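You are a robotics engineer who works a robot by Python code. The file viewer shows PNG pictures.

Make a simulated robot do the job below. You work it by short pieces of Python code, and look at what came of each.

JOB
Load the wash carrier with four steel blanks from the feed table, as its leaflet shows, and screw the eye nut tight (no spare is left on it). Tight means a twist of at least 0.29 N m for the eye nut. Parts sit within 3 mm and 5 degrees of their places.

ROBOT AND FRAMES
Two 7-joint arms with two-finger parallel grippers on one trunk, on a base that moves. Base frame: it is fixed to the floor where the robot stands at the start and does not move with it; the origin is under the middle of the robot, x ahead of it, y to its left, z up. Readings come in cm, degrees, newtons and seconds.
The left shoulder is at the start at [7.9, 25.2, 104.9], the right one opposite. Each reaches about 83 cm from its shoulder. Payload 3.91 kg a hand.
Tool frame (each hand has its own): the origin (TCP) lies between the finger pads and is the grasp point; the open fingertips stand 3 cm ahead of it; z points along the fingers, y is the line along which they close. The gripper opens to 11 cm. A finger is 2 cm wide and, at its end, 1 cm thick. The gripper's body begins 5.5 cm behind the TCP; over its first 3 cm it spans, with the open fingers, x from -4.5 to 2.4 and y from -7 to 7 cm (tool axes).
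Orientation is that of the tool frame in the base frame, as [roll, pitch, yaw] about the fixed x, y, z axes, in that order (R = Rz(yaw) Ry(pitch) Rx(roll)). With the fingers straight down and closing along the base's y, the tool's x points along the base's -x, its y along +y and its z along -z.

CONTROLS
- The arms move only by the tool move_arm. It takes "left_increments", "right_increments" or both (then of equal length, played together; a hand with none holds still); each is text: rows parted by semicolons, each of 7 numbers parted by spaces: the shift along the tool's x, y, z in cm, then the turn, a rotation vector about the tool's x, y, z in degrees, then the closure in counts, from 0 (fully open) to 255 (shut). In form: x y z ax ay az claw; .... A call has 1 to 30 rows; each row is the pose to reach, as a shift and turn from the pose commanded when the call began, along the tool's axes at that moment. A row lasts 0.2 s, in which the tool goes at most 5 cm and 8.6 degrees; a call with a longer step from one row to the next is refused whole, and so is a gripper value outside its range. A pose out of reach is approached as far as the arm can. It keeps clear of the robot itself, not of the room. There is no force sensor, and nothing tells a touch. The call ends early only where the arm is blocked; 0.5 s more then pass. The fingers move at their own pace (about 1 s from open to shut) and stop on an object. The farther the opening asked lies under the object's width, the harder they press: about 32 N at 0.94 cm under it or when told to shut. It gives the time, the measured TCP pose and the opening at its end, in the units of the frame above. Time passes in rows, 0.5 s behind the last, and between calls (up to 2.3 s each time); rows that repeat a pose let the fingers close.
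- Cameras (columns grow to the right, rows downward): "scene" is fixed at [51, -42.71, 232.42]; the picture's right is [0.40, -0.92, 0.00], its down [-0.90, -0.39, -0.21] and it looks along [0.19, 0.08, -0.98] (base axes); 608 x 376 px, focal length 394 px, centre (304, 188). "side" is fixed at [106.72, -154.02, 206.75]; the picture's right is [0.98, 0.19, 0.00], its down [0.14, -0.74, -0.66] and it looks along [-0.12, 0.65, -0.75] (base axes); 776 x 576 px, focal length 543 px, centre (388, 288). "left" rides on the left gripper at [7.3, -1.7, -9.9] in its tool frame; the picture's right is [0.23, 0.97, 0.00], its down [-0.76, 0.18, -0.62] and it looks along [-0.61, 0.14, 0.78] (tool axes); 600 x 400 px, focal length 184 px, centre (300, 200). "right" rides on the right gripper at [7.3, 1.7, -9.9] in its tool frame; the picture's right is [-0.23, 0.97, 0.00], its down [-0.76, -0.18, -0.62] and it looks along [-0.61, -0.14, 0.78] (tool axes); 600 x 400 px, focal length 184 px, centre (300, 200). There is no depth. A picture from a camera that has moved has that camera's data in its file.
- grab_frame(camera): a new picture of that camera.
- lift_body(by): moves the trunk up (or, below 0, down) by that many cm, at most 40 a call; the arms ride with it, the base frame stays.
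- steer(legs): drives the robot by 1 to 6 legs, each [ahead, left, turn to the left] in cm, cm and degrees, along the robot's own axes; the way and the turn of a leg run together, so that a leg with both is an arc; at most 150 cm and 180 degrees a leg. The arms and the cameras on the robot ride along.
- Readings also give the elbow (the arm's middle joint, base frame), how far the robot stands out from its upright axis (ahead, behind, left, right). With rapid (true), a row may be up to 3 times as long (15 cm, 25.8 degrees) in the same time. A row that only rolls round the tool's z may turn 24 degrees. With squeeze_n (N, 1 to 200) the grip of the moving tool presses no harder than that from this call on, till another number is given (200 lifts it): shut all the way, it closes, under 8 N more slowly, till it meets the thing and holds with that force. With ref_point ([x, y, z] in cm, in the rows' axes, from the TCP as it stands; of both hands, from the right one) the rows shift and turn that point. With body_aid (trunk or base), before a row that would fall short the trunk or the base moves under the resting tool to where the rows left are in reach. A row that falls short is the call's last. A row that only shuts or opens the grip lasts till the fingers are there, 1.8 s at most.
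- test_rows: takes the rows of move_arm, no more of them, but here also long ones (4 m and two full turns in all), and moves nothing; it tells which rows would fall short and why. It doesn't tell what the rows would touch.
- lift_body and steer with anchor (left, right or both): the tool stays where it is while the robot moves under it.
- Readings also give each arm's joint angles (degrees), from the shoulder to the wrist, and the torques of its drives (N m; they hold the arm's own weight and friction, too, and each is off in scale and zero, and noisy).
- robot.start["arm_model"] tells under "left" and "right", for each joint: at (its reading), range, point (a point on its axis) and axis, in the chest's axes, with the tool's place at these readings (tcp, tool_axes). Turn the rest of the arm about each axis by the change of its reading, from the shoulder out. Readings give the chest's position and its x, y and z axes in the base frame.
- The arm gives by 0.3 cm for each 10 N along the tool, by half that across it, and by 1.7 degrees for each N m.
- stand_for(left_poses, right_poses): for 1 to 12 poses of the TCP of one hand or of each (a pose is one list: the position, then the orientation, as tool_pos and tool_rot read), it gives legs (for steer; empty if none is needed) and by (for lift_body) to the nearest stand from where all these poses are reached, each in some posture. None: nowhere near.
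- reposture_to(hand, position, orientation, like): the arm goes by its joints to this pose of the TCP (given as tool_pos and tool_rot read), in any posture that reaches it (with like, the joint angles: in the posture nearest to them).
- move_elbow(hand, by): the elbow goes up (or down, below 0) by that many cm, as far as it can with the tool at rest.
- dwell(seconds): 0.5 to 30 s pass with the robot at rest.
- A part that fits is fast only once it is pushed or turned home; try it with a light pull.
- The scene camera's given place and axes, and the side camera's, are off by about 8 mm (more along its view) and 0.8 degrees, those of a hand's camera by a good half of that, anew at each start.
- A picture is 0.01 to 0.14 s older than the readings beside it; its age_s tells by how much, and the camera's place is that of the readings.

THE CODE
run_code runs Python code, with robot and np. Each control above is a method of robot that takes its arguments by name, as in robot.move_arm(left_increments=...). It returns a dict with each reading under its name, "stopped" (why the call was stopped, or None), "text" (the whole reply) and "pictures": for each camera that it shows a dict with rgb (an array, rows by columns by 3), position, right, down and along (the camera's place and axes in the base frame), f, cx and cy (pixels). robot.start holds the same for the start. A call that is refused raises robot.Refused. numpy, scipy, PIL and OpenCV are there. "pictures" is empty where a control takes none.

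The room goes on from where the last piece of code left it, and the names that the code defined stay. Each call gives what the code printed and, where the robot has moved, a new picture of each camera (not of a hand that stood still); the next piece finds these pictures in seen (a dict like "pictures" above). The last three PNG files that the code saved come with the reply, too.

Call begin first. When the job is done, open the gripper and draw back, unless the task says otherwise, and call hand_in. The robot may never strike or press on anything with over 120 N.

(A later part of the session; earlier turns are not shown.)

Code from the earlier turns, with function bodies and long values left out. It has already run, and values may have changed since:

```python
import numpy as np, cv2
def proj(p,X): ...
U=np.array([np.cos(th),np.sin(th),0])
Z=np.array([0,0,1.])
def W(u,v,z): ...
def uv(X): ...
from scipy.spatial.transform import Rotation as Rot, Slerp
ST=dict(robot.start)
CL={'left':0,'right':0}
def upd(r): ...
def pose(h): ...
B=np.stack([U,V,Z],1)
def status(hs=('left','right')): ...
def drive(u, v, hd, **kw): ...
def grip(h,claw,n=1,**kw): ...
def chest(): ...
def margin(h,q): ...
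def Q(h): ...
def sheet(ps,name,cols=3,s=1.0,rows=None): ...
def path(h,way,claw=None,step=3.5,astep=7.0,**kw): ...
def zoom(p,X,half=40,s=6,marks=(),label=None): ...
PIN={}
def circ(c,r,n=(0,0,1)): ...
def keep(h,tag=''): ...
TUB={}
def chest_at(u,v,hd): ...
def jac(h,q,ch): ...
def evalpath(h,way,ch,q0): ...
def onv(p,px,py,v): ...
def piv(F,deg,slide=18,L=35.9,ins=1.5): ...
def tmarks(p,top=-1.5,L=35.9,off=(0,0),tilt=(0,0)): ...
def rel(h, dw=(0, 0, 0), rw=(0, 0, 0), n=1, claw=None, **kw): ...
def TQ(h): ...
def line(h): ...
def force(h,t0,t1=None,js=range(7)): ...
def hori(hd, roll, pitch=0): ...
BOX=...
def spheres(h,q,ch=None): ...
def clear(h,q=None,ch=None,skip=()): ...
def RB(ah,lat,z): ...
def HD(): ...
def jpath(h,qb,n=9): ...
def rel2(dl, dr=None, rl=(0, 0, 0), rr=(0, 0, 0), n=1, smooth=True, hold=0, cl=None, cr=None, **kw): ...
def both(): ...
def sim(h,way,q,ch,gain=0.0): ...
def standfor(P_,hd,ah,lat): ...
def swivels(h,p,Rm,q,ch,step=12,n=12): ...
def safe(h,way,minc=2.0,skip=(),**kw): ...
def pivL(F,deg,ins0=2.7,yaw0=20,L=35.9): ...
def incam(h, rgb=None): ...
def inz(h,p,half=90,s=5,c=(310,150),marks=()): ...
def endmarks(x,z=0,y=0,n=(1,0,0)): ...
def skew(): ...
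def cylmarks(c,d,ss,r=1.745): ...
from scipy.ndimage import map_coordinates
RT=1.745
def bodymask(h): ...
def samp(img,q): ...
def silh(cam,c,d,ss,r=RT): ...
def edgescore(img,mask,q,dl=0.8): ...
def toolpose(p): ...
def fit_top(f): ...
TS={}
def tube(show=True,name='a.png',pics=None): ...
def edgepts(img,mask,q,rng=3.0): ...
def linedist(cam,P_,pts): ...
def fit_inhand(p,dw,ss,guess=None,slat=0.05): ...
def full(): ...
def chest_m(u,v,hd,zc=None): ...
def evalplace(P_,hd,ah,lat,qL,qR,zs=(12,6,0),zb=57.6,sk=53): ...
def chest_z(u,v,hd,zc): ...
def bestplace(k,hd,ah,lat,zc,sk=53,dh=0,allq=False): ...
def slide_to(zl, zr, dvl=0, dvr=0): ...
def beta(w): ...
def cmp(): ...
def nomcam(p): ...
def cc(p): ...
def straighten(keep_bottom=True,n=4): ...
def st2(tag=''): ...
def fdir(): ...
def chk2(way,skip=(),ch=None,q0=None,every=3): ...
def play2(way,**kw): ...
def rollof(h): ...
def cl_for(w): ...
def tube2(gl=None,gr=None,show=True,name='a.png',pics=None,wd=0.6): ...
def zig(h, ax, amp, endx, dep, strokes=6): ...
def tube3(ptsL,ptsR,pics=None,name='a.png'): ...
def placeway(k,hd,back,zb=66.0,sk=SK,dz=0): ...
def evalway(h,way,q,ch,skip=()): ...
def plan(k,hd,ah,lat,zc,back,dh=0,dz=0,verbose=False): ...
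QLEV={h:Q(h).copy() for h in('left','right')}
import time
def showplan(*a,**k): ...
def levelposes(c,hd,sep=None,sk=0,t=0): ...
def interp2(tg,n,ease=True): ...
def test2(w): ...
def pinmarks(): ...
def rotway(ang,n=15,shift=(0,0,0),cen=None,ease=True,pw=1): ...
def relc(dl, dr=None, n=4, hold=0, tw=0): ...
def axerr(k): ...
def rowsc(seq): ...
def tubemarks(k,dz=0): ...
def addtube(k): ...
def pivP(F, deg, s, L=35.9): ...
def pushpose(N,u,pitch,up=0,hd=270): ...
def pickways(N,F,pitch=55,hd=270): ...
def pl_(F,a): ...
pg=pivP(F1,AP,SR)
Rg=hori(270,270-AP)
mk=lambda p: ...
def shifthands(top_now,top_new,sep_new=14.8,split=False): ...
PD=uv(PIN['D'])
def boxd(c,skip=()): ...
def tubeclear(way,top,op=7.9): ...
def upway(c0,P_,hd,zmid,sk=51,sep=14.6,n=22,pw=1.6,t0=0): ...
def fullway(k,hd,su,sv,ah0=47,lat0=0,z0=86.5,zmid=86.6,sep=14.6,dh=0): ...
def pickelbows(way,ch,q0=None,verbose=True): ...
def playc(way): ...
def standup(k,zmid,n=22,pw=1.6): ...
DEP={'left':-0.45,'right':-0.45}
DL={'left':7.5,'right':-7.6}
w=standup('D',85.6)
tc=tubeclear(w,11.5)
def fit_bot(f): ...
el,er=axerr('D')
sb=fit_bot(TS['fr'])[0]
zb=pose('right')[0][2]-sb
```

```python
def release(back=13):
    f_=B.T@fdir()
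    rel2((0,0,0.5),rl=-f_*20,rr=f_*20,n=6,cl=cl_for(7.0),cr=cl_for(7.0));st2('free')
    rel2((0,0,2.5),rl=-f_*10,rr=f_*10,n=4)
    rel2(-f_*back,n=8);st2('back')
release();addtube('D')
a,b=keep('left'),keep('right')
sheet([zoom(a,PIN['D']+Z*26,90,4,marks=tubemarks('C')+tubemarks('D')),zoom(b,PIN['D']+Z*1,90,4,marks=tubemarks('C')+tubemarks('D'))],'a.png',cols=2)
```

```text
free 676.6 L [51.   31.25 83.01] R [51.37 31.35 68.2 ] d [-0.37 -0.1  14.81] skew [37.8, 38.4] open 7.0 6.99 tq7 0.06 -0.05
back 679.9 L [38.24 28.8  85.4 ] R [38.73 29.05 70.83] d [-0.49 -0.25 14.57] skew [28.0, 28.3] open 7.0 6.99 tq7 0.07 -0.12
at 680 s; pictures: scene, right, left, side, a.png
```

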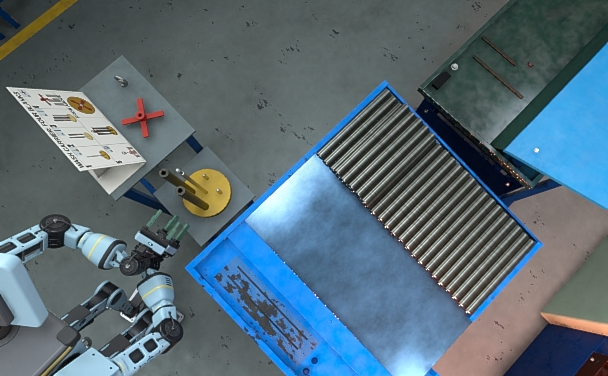

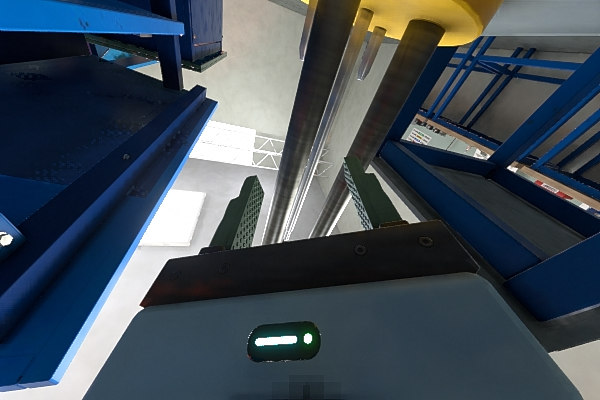

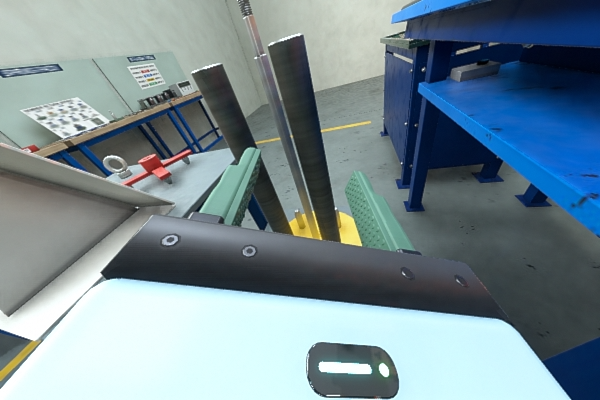

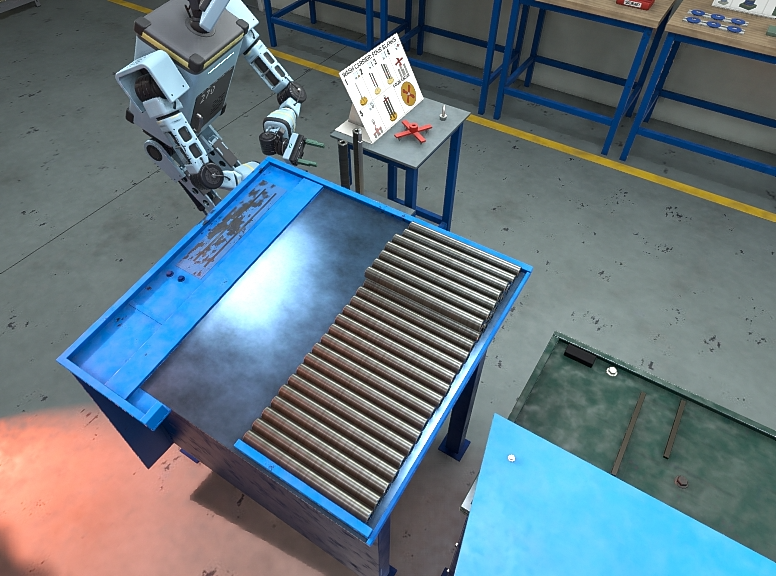

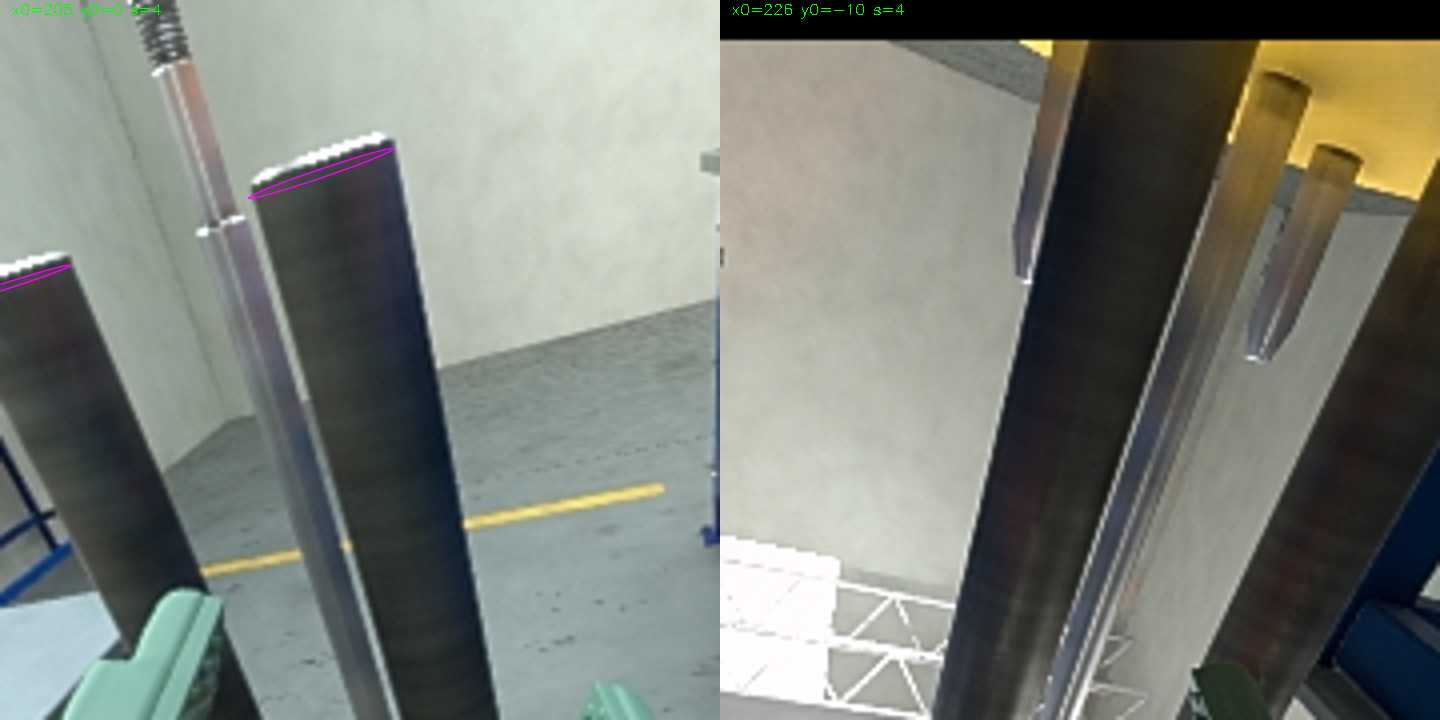

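```python
upd(robot.steer(legs=[[-30.0,0.0,0.0]]))
DEP={'left':0.0,'right':0.0}
w=interp2(levelposes(uv(RB(56,0,116)),HD(),sep=24),24);chk2(w);play2(w)
drive(-48,16,270);drive(-48,160,270);drive(117,160,270);drive(117,82,270)
status()
BOX['row2']=([94.4,-19,90],[131.2,-1.3,98.0])
N2=uv(TUB['2']['near']);F2=uv(TUB['2']['far']);PUSH=144.1-F2[0];F2[0]=144.1;print(N2,F2,PUSH)
way=pickways(N2,F2,48,285);ch=chest_at(117,61.6,270)
for h in way:
    c,i,mg,e,qs=evalway(h,way[h],Q(h),ch);print(h,c,i,[round(margin(h,q)) for q in qs],round(e,2),[clear(h,q,ch)[0] for q in qs])
```

```text
left minclear (31.4, 'body', 'feed') margin 15 err 0.0 end q [ 69.   6. -31. 129. -19. -84. -62.] end p [  7.35  40.17 116.  ] elbow [-20.43  49.15  89.67]
right minclear (29.7, 'body', 'feed') margin 15 err 0.0 end q [ 95.  30. -60. 128.  -6. -92. -26.] end p [ 12.67  16.77 116.  ] elbow [ -1.75 -14.98 102.68]
t 721.1 robot uv [116.84  80.87] head_uv -89.8 trunk [-39.2, 12.2] out [58.9, 29.4, 34.0, 46.8] chest [117.16  76.09 113.79]
left p [129.88  25.25 115.89] x [ 1.     0.012 -0.002] y [ 0.002 -0.003  1.   ] z [ 0.012 -1.    -0.003] open 7.0 
   q [68.7, 5.3, -30.2, 129.1, -19.5, -83.6, -63.2] tq [15.85, -2.19, 3.13, 2.96, -0.19, 0.85, 0.01] elbow [144.02  50.8   89.8 ]
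right p [105.68  25.08 115.96] x [-1.    -0.01   0.002] y [-0.002  0.002 -1.   ] z [ 0.01  -1.    -0.002] open 6.99 
   q [94.7, 29.6, -59.3, 128.5, -5.6, -91.8, -26.7] tq [20.83, -0.27, 7.43, 0.54, -0.74, 0.59, -0.06] elbow [ 77.81  45.85 102.43]
[94.93 -3.15 96.19] [144.1   -3.03  95.99] 13.109999999999985
left (5.0, 'body', 'feed') 2 [17, 27, 40, 35, 30, 29, 30] 0.0 [(14.1, 'body', 'feed'), (7.4, 'body', 'feed'), (5.0, 'body', 'feed'), (5.3, 'body', 'feed'), (6.2, 'body', 'feed'), (8.9, 'body', 'feed'), (10.7, 'body', 'row2')]
right (1.1, 'cam', 'row1') 7 [30, 39, 36, 31, 23, 19, 25, 29] 0.0 [(10.2, 'upper', 'rod'), (4.1, 'body', 'row1'), (3.4, 'body', 'row1'), (3.4, 'body', 'row1'), (13.2, 'upper', 'feed'), (9.1, 'upper', 'feed'), (4.1, 'body', 'row1'), (1.1, 'cam', 'row1')]
at 721 s; pictures: scene, right, left, side
```

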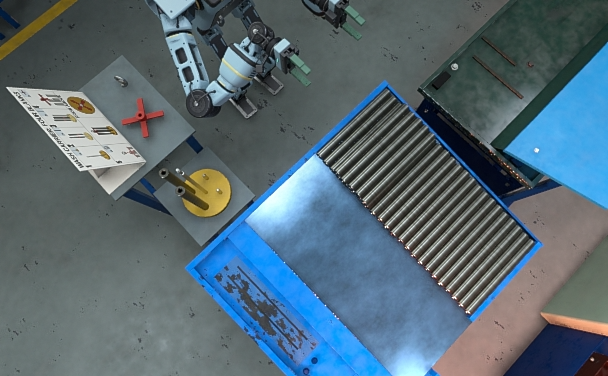

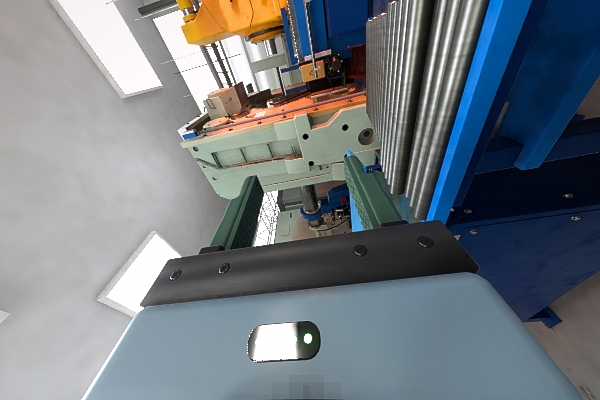

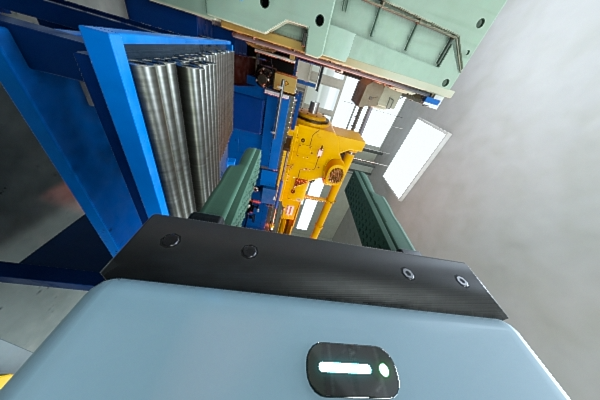

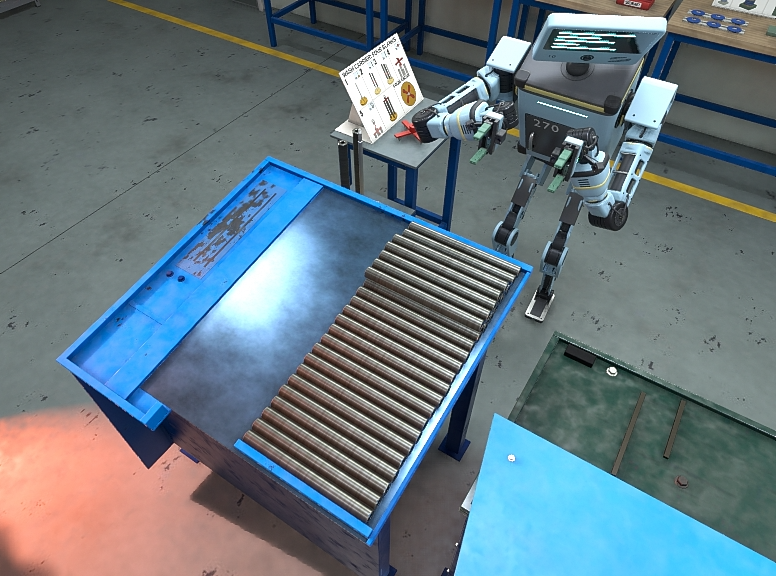

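```python
BOX['row1']=([94.3,-60,90],[131.3,4.2,95.45]);BOX['row1b']=([94.3,4.2,90],[131.3,7.7,95.9])
AP=37;INS=4.0;SR=35.9-INS-14.7
drive(117,61.6,270)
way=pickways(N2,F2,48,285)
safe('left',way['left'][:1],claw=100)
safe('right',way['right'][:1],claw=255)
safe('right',[pushpose(N2,N2[0]-3.5,48,2.5,285)])
b=keep('right');a=keep('left')
mk=[circ(TUB[k]['near'],RT,U) for k in '23'];mk2=[circ(TUB[k]['far'],RT,U) for k in '23']
sheet([zoom(b,TUB['2']['near'],90,4,marks=mk),zoom(a,TUB['2']['far'],90,4,marks=mk2)],'a.png',cols=2);status()
```

```text
t 728.4 robot uv [116.8   61.57] head_uv -89.5 trunk [-39.2, 12.2] out [65.4, 29.4, 56.1, 56.3] chest [117.14  57.   113.79]
left p [147.65   5.43 108.02] x [ 0.941 -0.337  0.003] y [-0.003  0.001  1.   ] z [-0.337 -0.941  0.   ] open 6.68 
   q [43.7, 43.8, -2.3, 126.0, 38.0, -39.4, -74.0] tq [12.05, 7.85, 5.97, 3.6, -0.06, 0.93, -0.05] elbow [165.26  45.96  90.59]
right p [ 91.12  -0.9  100.95] x [-0.965 -0.262 -0.007] y [-0.191  0.722 -0.665] z [ 0.179 -0.641 -0.747] open 0.0 
   q [89.3, 47.4, -47.3, 104.1, 54.8, -77.8, -60.5] tq [22.05, 1.78, 8.2, 1.82, -0.33, 0.9, -0.07] elbow [ 69.25  32.87 103.23]
at 728 s; pictures: scene, right, left, side, a.png
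```

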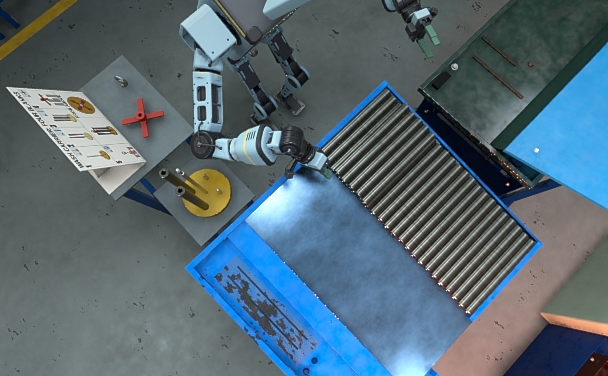

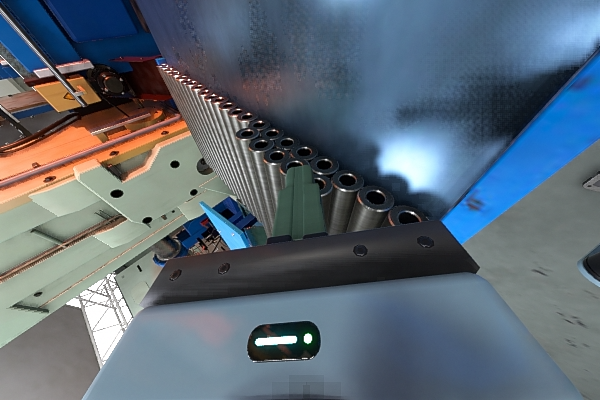

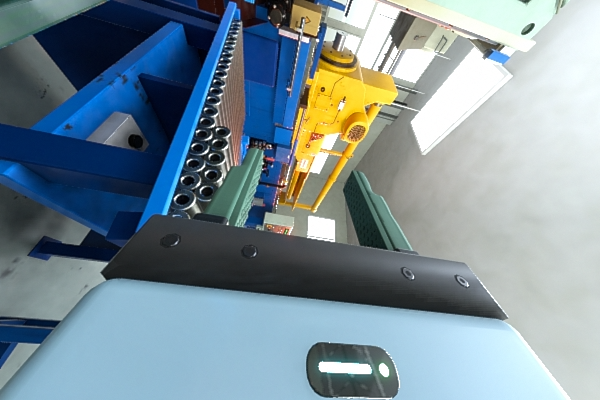

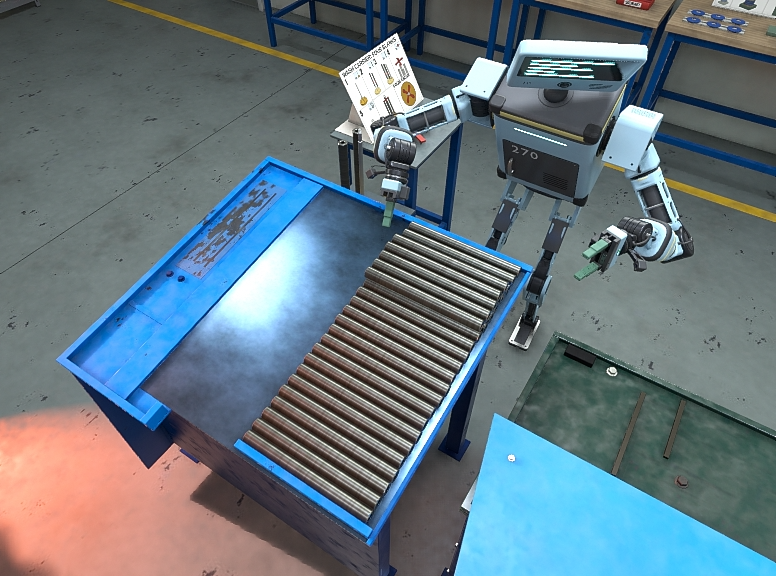

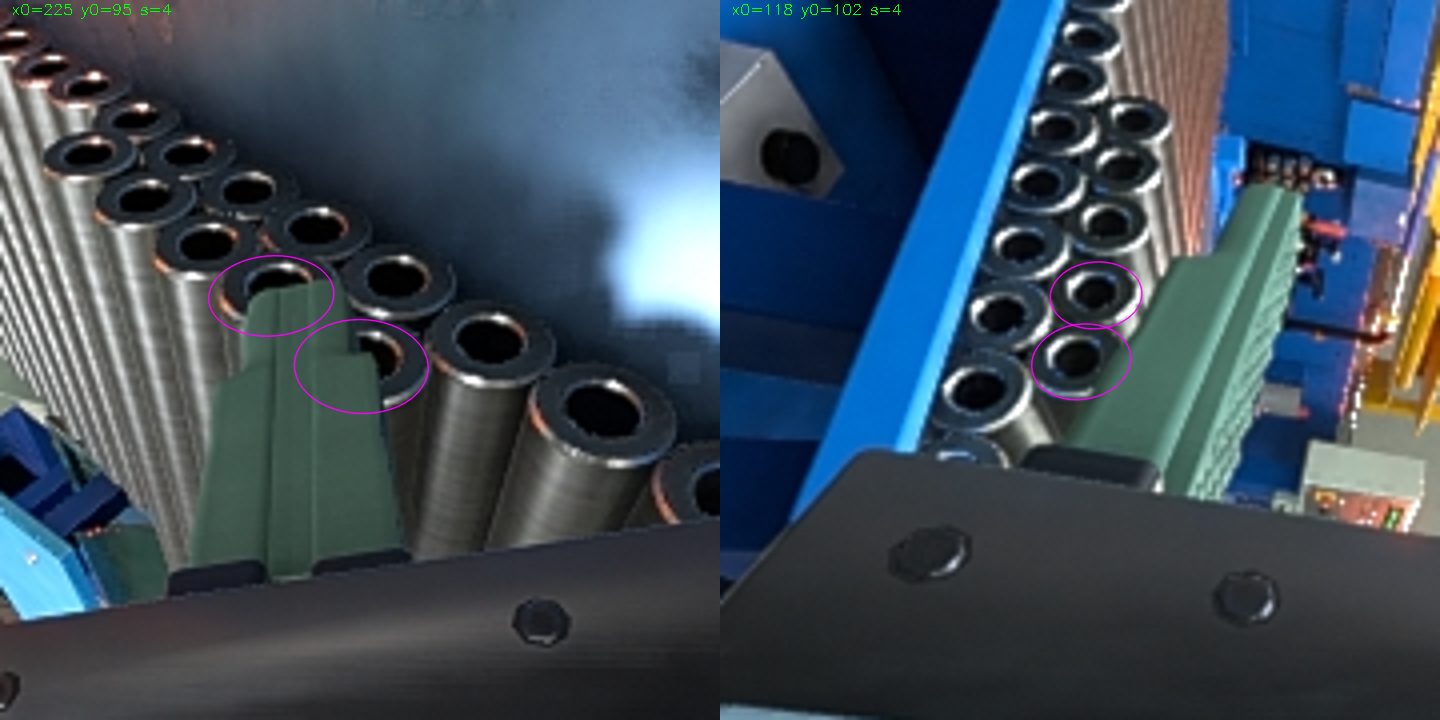

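```python
def pushout(k,N,PUSH):
    safe('right',[pushpose(N,N[0]-3,48,0,285)],step=1.5)
    t0=TQ('right').copy()
    path('right',[pushpose(N,N[0]-1.16+1.5,48,0,285)],step=0.4)
    e=uv(pose('right')[0])-uv(pushpose(N,N[0]+0.34,48,0,285)[0]);print(e,TQ('right')-t0)
    if e[0]<-0.7: print('does not give');return False
    path('right',[pushpose(N,N[0]-1.16+PUSH,48,0,285)],step=0.5)
    print(uv(pose('right')[0])-uv(pushpose(N,N[0]-1.16+PUSH,48,0,285)[0]),TQ('right')-t0)
    path('right',[pushpose(N,N[0]+PUSH-3,48,1,285),pushpose(N,N[0]+PUSH-5.5,48,8,285)],step=1.5)
    b=keep('right');a=keep('left')
    mk=[circ(TUB[k]['near']+PUSH*U,RT,U)];mk2=[circ(TUB[k]['far']+PUSH*U,RT,U)]
    sheet([zoom(b,TUB[k]['near']+8*U,90,4,marks=mk),zoom(a,TUB[k]['far']+9*U,90,4,marks=mk2)],'a.png',cols=2);return True
pushout('2',N2,PUSH)
```

```text
[-0.26  0.13 -0.06] [-1.19 -2.62 -2.    1.47  0.47  0.01  0.  ]
[ 0.19  0.09 -0.1 ] [ 3.43 -4.9  -1.13  0.78  0.07  0.4   0.  ]
at 738 s; pictures: scene, right, side, a.png
```

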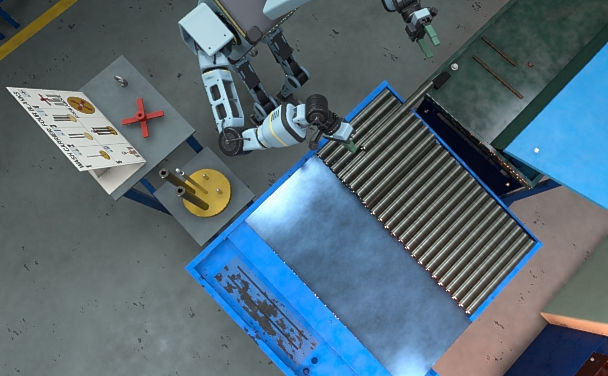

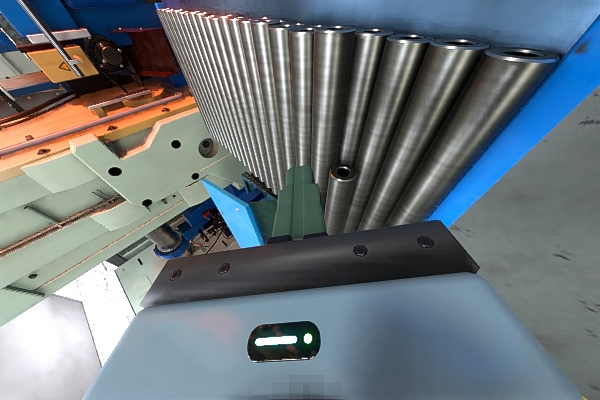

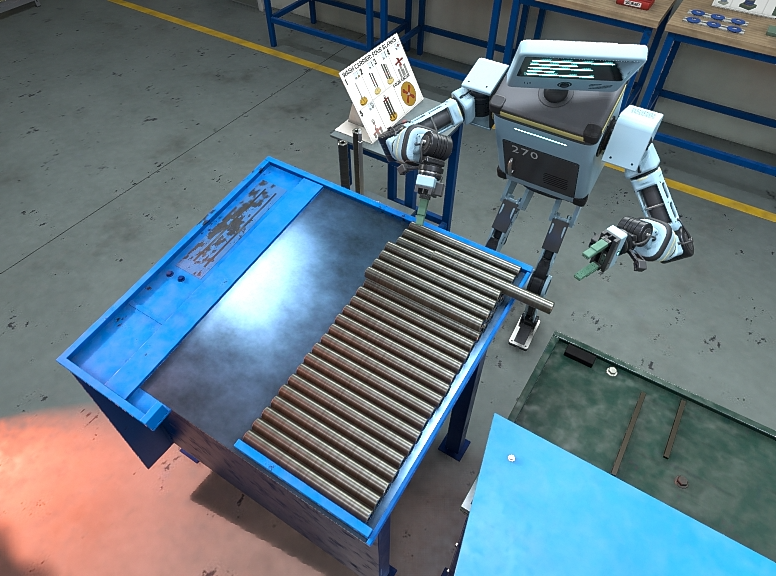

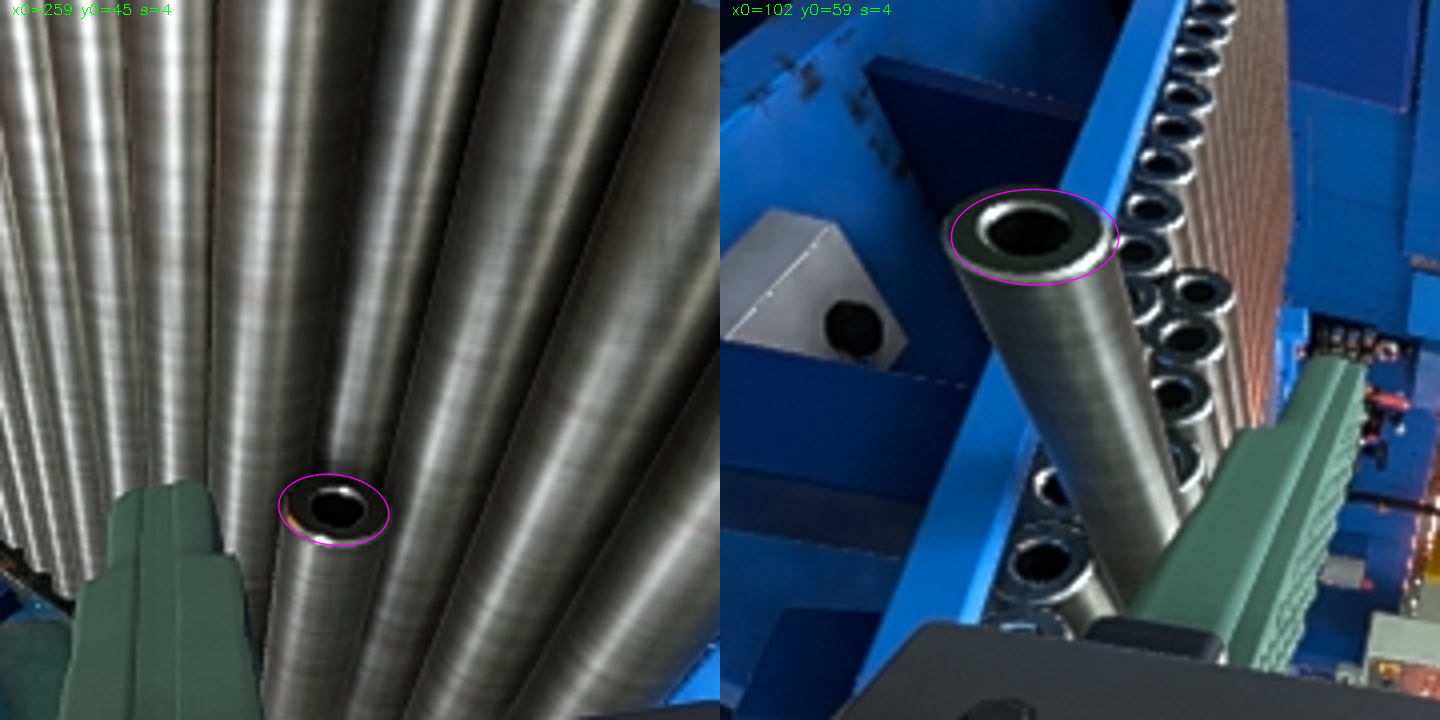

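```python
def tipup(F):
    global pg,Rg
    V_=np.array([0,1.,0]);pg=pivP(F,AP,SR);Rg=hori(270,270-AP)
    safe('right',[(W(*(pg+V_*10+[-7,0,5])),Rg)],claw=90)
    p0,R0=pl_(F,0)
    safe('left',[(p0-R0[:,2]*7,R0)],claw=100)
    safe('left',[(p0,R0)],step=1.2);print(uv(pose('left')[0])-uv(p0),clear('left'))
    grip('left',255,n=1);print(ST['left_opening'],uv(pose('left')[0])-uv(p0))
    assert 3.35<ST['left_opening']<3.65
    r=path('left',[pl_(F,a) for a in np.r_[0.5,1.2,np.arange(2.2,AP,1.5),AP]],step=5)
    print(uv(pose('left')[0])-uv(pl_(F,AP)[0]),ST['left_opening'],TQ('left'))
    safe('right',[(W(*(pg+V_*8)),Rg)],claw=90,minc=1.5)
    a=keep('left');b=keep('right')
    dT=B@np.array([np.cos(np.radians(AP)),0,np.sin(np.radians(AP))]);top=W(*pivP(F,AP,35.9))
    mk=lambda p:[circ(top,RT,dT),circ(top-35.9*dT,RT,dT)]+silh(p,top,dT,np.array([0,-12.] if p['h']=='left' else [-12,-35.9]))
    sheet([zoom(a,np.array([330,135]),150,2,marks=mk(a)),zoom(b,np.array([300,135]),150,2,marks=mk(b))],'a.png',cols=2)
F2=np.array([144.2,-3.05,95.92]);tipup(F2)
print([clear('right',q)[0] for q,e in sim('right',[(W(*(pg+[0,x,0])),Rg) for x in(6,4,2,0)],Q('right'),chest())])
```

```text
[ 0.09 -0.2   0.11] [(3.9, 'body', 'feed'), (5.5, 'body', 'green')]
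3.49 [ 0.12 -0.13 -0.05]
[0.03 0.28 0.14] 3.49 [24.5  -1.9   5.86  8.24 -0.95  2.54  0.4 ]
[(4.2, 'body', 'row1b'), (3.6, 'cam', 'row1b'), (2.4, 'cam', 'row1b'), (1.8, 'cam', 'row1b')]
at 753 s; pictures: scene, right, left, side, a.png
```

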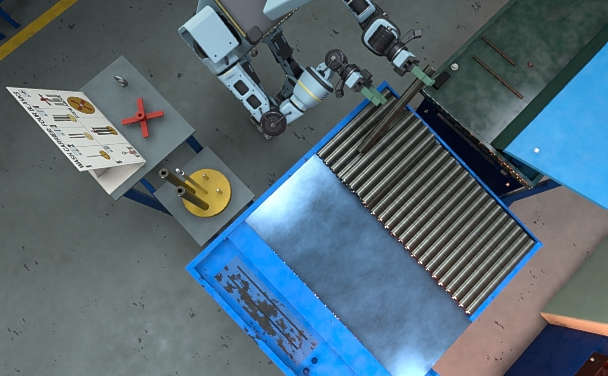

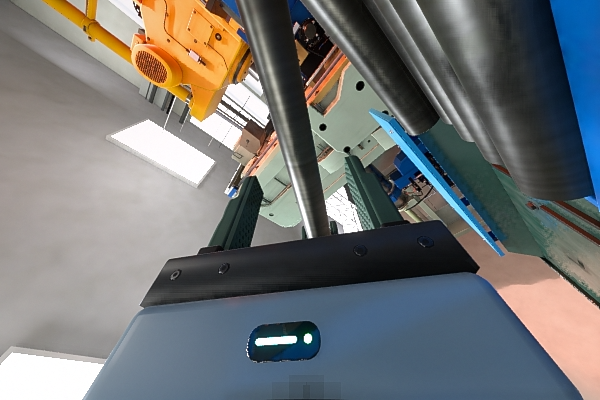

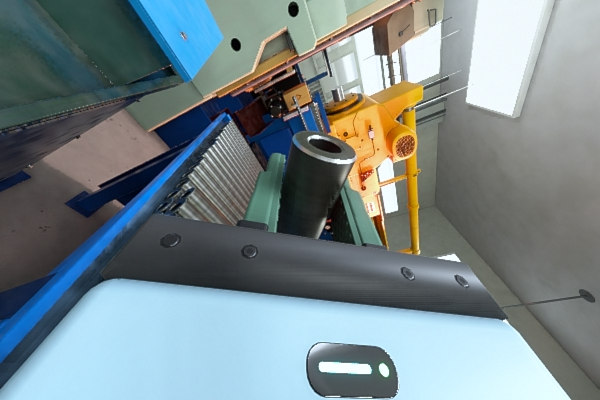

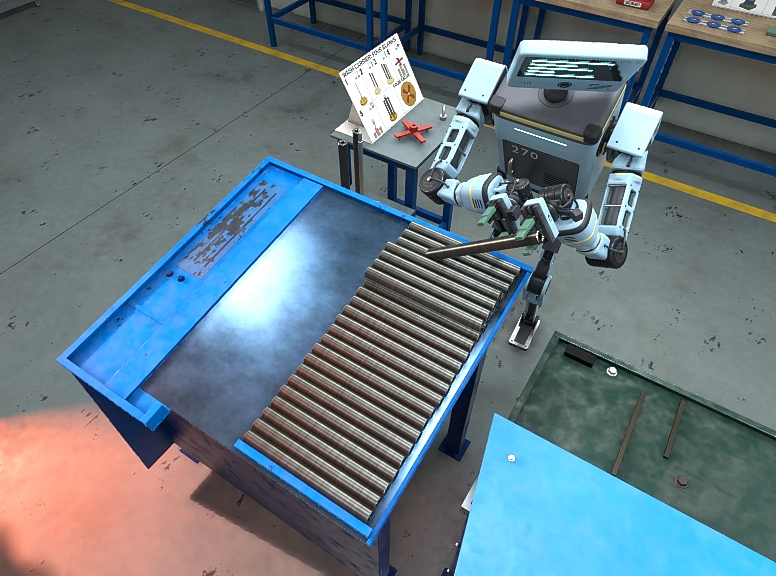

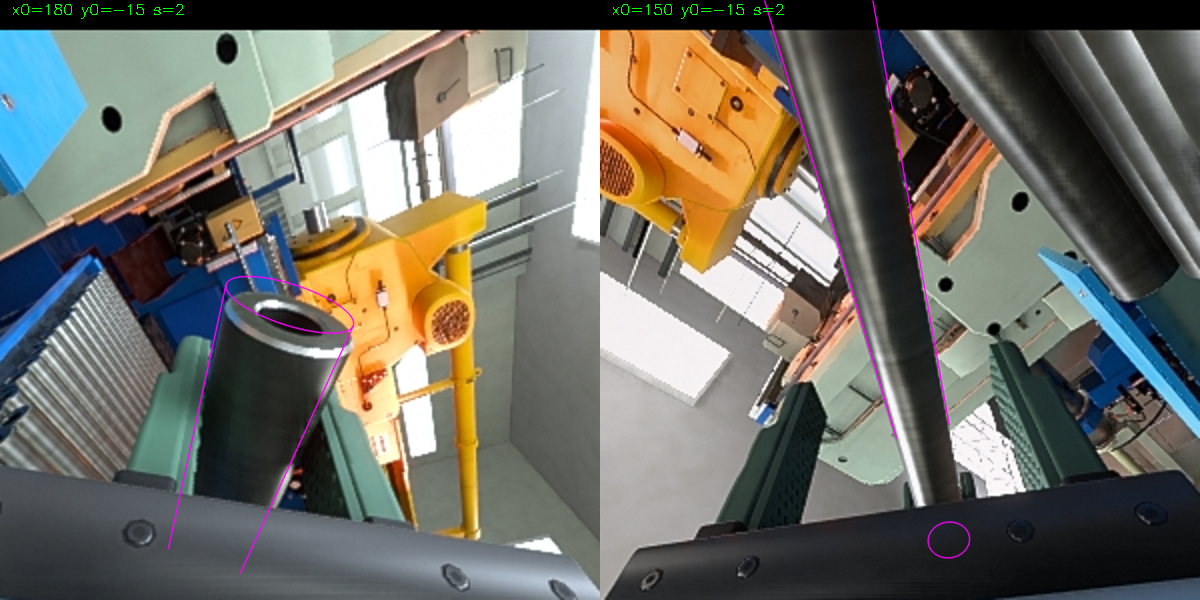

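```python
def liftlevel(off):
    safe('right',[(W(*(pg+off)),Rg)],step=1.2,minc=1.2)
    grip('right',255,n=1);st2('gripped')
    assert 3.3<ST['right_opening']<3.8
    w=rotway(-AP,n=10,shift=(-8,0,3.5),cen=pose('left')[0],pw=1.6);chk2(w)
    play2(w);st2('level');print(rollof('left'),rollof('right'))
    tube2(-0.3,-0.2,wd=0.7)
    f=TS['fl'];cam=dict(f['cam'],rgb=f['rgb'])
    sheet([zoom(cam,np.array([325,150]),70,5,marks=[circ(f['c']+s*f['d'],RT-.1,f['d']) for s in(3,4)])],'b.png',cols=1)
liftlevel(np.array([0,0.0,0.03]))
```

```text
gripped 755.6 L [132.99  -3.   115.  ] R [121.15  -3.05 106.27] d [11.84  0.05  8.73] skew [53.7, 53.2] open 3.49 3.46 tq7 0.33 -0.02
left minclear (9.9, 'fore', 'feed') margin 14 err 0.0 end q [ 76.  -9. -24. 106. -24. -70. -67.] end p [124.99  -3.   118.5 ] elbow [136.37  29.12  92.95]
right minclear (2.7, 'cam', 'row1b') margin 26 err 0.0 end q [104.  21. -64. 106.  -3. -81. -24.] end p [110.28  -3.05 118.65] elbow [ 82.81  23.52 106.75]
level 758.1 L [124.81  -3.08 118.32] R [110.29  -3.4  118.28] d [14.52  0.32  0.04] skew [89.9, 89.6] open 3.49 3.48 tq7 0.66 -0.35
90.0 -90.4
t 758.1 depth L -0.3 R -0.1 top above L 3.53 dir [1.    0.027 0.006] bottom [ 92.46  -3.65 118.13] open 3.49 3.48
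at 758 s; pictures: scene, right, left, side, a.png, b.png
```

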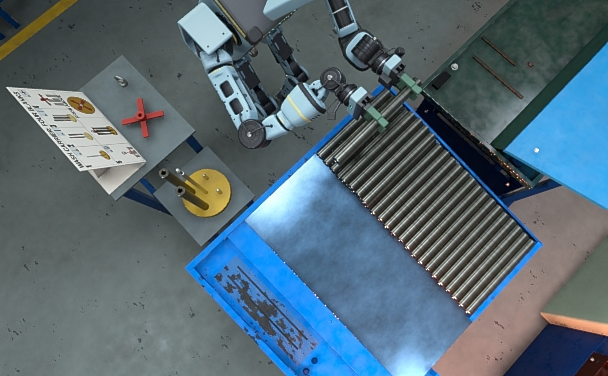

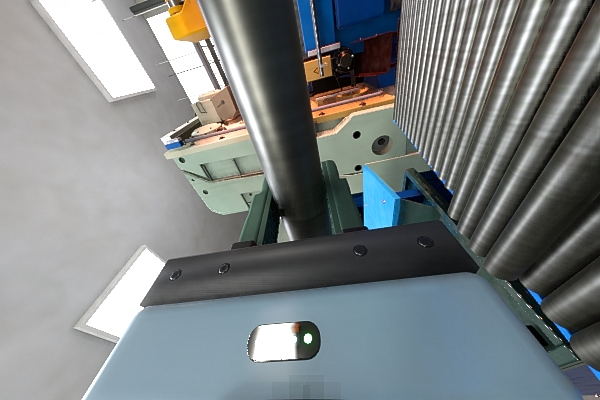

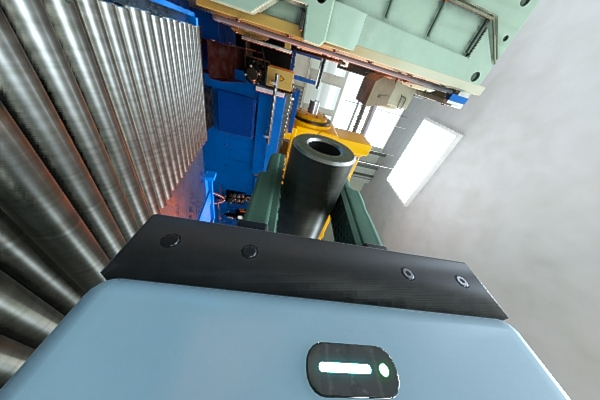

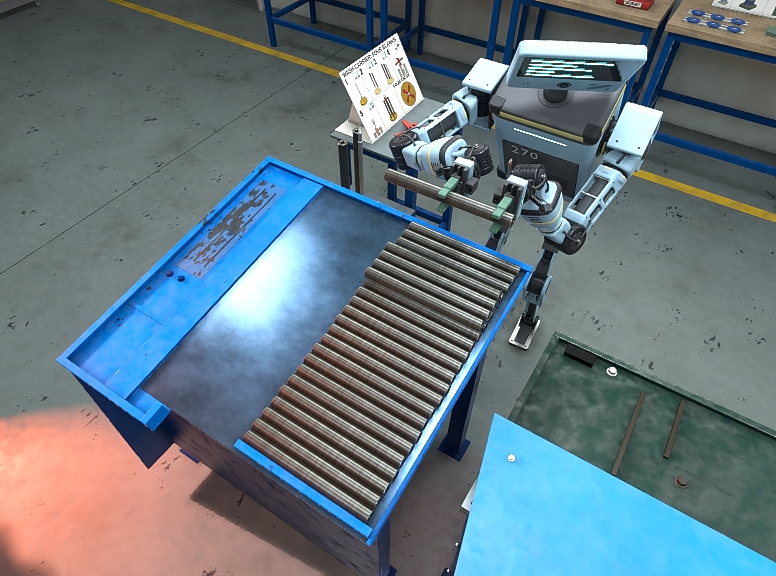

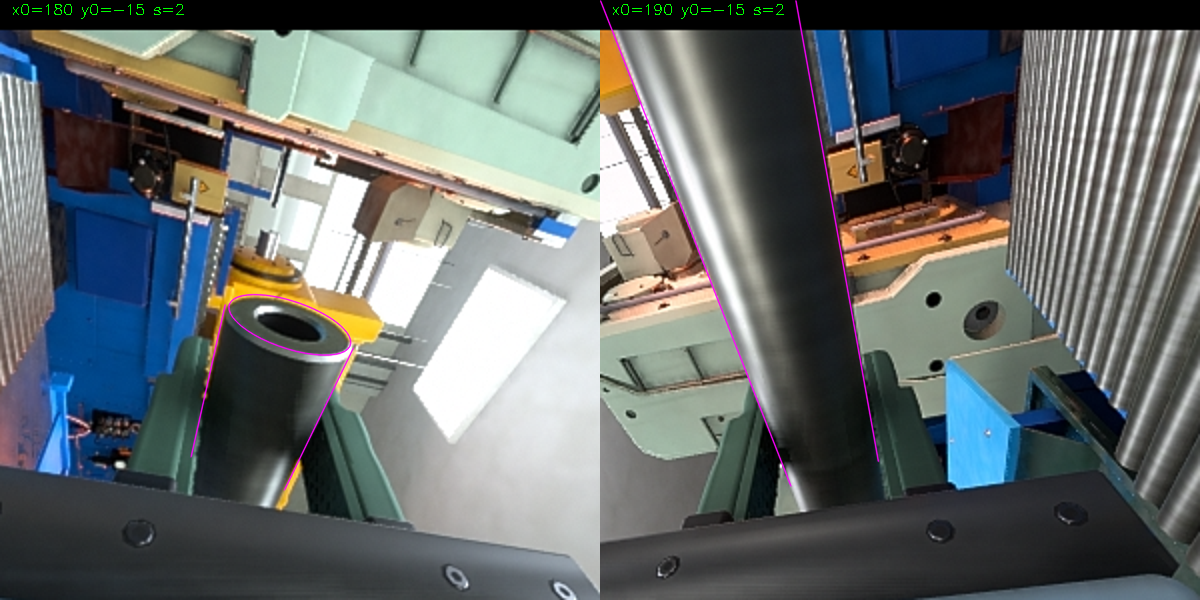

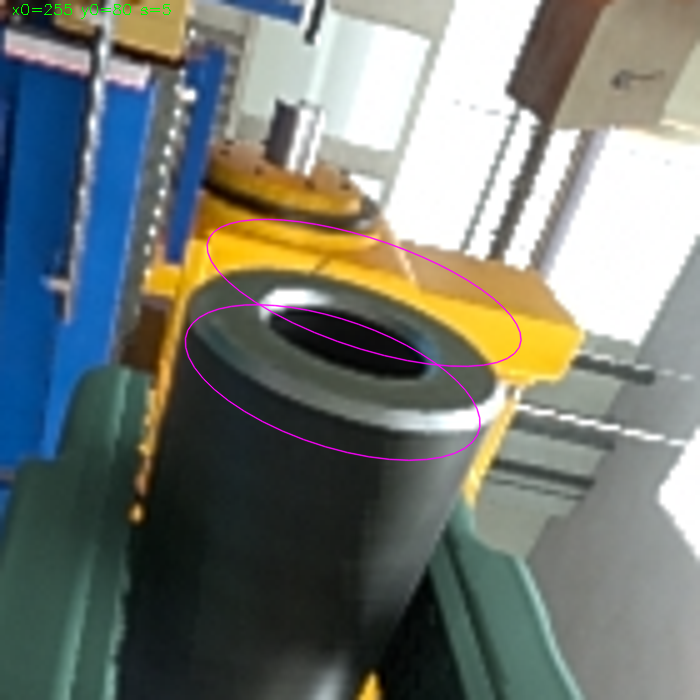

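```python
DEP={'left':-0.3,'right':-0.1}
shifthands(3.45,10.5)
tube2(-0.4,-0.2,wd=0.6)
def tryplan(k,hd,ah,lat,ah0=47,lat0=0,dh=0,zc=113.8,z0=86.5,verbose=False):
    P_=uv(PIN[k]);su,sv=standfor(P_,hd+dh,ah,lat);way=fullway(k,hd,su,sv,ah0,lat0,z0,85.8,dh=dh)
    r=pickelbows(way,chest_z(su,sv,hd+dh,zc),q0=QLEV,verbose=verbose)
    tc=tubeclear({h:way[h][:13] for h in way},11)
    print(k,'hd',hd,'dh',dh,'ah',ah,'lat',lat,'ah0',ah0,'lat0',lat0,(round(su),round(sv)),[(h[0],)+r[h][1:5] for h in r],tc[:3])
    return r
t0=time.time()
for hd,dh,lat,lat0 in[(195,0,-4,0),(200,0,-4,0),(205,0,-4,0),(200,0,0,0),(200,0,0,3),(195,8,-4,0),(200,8,-4,0),(200,0,3,5)]: tryplan('B',hd,66,lat,lat0=lat0,dh=dh)
print(time.time()-t0)
```

```text
right out 760.9 L [124.72  -3.11 118.36] R [103.03  -3.58 118.21] d [21.69  0.47  0.15] skew [89.8, 89.8] open 3.49 3.46 tq7 0.53 -0.2
left in 763.9 L [117.81  -3.17 118.36] R [103.16  -3.51 118.37] d [14.65  0.34 -0.01] skew [89.7, 89.8] open 3.46 3.46 tq7 -0.13 -0.11
t 763.9 depth L -0.5 R -0.7 top above L 9.91 dir [ 1.     0.002 -0.003] bottom [ 91.81  -2.8  118.32] open 3.46 3.46
B hd 195 dh 0 ah 66 lat -4 ah0 47 lat0 0 (125, 45) [('l', (0.7, 'upper', 'feed'), 8, 12, 80.9), ('r', (3.9, 'cam', 'low'), 14, 13, 88.8)] [(0.9, 'fingerL', 'rod', 12), (0.9, 'fingerR', 'rod', 12), (2.9, 'tube', 'feed', 0)]
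B hd 200 dh 0 ah 66 lat -4 ah0 47 lat0 0 (123, 50) [('l', (5.3, 'upper', 'feed'), 9, 12, 80.9), ('r', (3.9, 'cam', 'low'), 14, 13, 88.8)] [(1.2, 'fingerL', 'rod', 12), (1.2, 'fingerR', 'rod', 12), (1.6, 'tube', 'upper', 5)]
B hd 205 dh 0 ah 66 lat -4 ah0 47 lat0 0 (121, 56) [('l', (5.9, 'upper', 'feed'), 8, 17, 79.5), ('r', (2.8, 'cam', 'upper'), 8, 13, 88.8)] [(0.8, 'tube', 'upper', 5), (1.4, 'fingerL', 'rod', 12), (1.5, 'fingerR', 'rod', 11)]
B hd 200 dh 0 ah 66 lat 0 ah0 47 lat0 0 (122, 54) [('l', (6.6, 'upper', 'feed'), 10, 10, 80.9), ('r', (3.1, 'cam', 'upper'), 8, 0, 99.1)] [(-0.6, 'tube', 'upper', 6), (1.2, 'fingerL', 'rod', 12), (1.2, 'fingerR', 'rod', 11)]
B hd 200 dh 0 ah 66 lat 0 ah0 47 lat0 3 (122, 54) [('l', (4.7, 'upper', 'feed'), 9, 13, 80.5), ('r', (4.3, 'cam', 'upper'), 8, 0, 98.7)] [(1.0, 'tube', 'upper', 5), (1.2, 'fingerL', 'rod', 12), (1.2, 'fingerR', 'rod', 12)]
B hd 195 dh 8 ah 66 lat -4 ah0 47 lat0 0 (122, 53) [('l', (1.7, 'upper', 'feed'), 8, 17, 80.0), ('r', (4.8, 'cam', 'low'), 14, 5, 87.5)] [(0.9, 'fingerL', 'rod', 12), (0.9, 'fingerR', 'rod', 12), (1.3, 'tube', 'upper', 6)]
B hd 200 dh 8 ah 66 lat -4 ah0 47 lat0 0 (120, 59) [('l', (6.1, 'upper', 'feed'), 9, 17, 80.0), ('r', (3.8, 'cam', 'upper'), 8, 5, 87.5)] [(0.3, 'tube', 'upper', 6), (1.2, 'fingerL', 'rod', 12), (1.2, 'fingerR', 'rod', 12)]
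B hd 200 dh 0 ah 66 lat 3 ah0 47 lat0 5 (121, 57) [('l', (4.7, 'upper', 'feed'), 9, 13, 80.3), ('r', (3.9, 'cam', 'upper'), 8, 0, 98.6)] [(0.5, 'tube', 'upper', 5), (1.2, 'fingerL', 'rod', 12), (1.2, 'fingerR', 'rod', 12)]
22.759099006652832
at 764 s; pictures: scene, right, left, side, a.png
```

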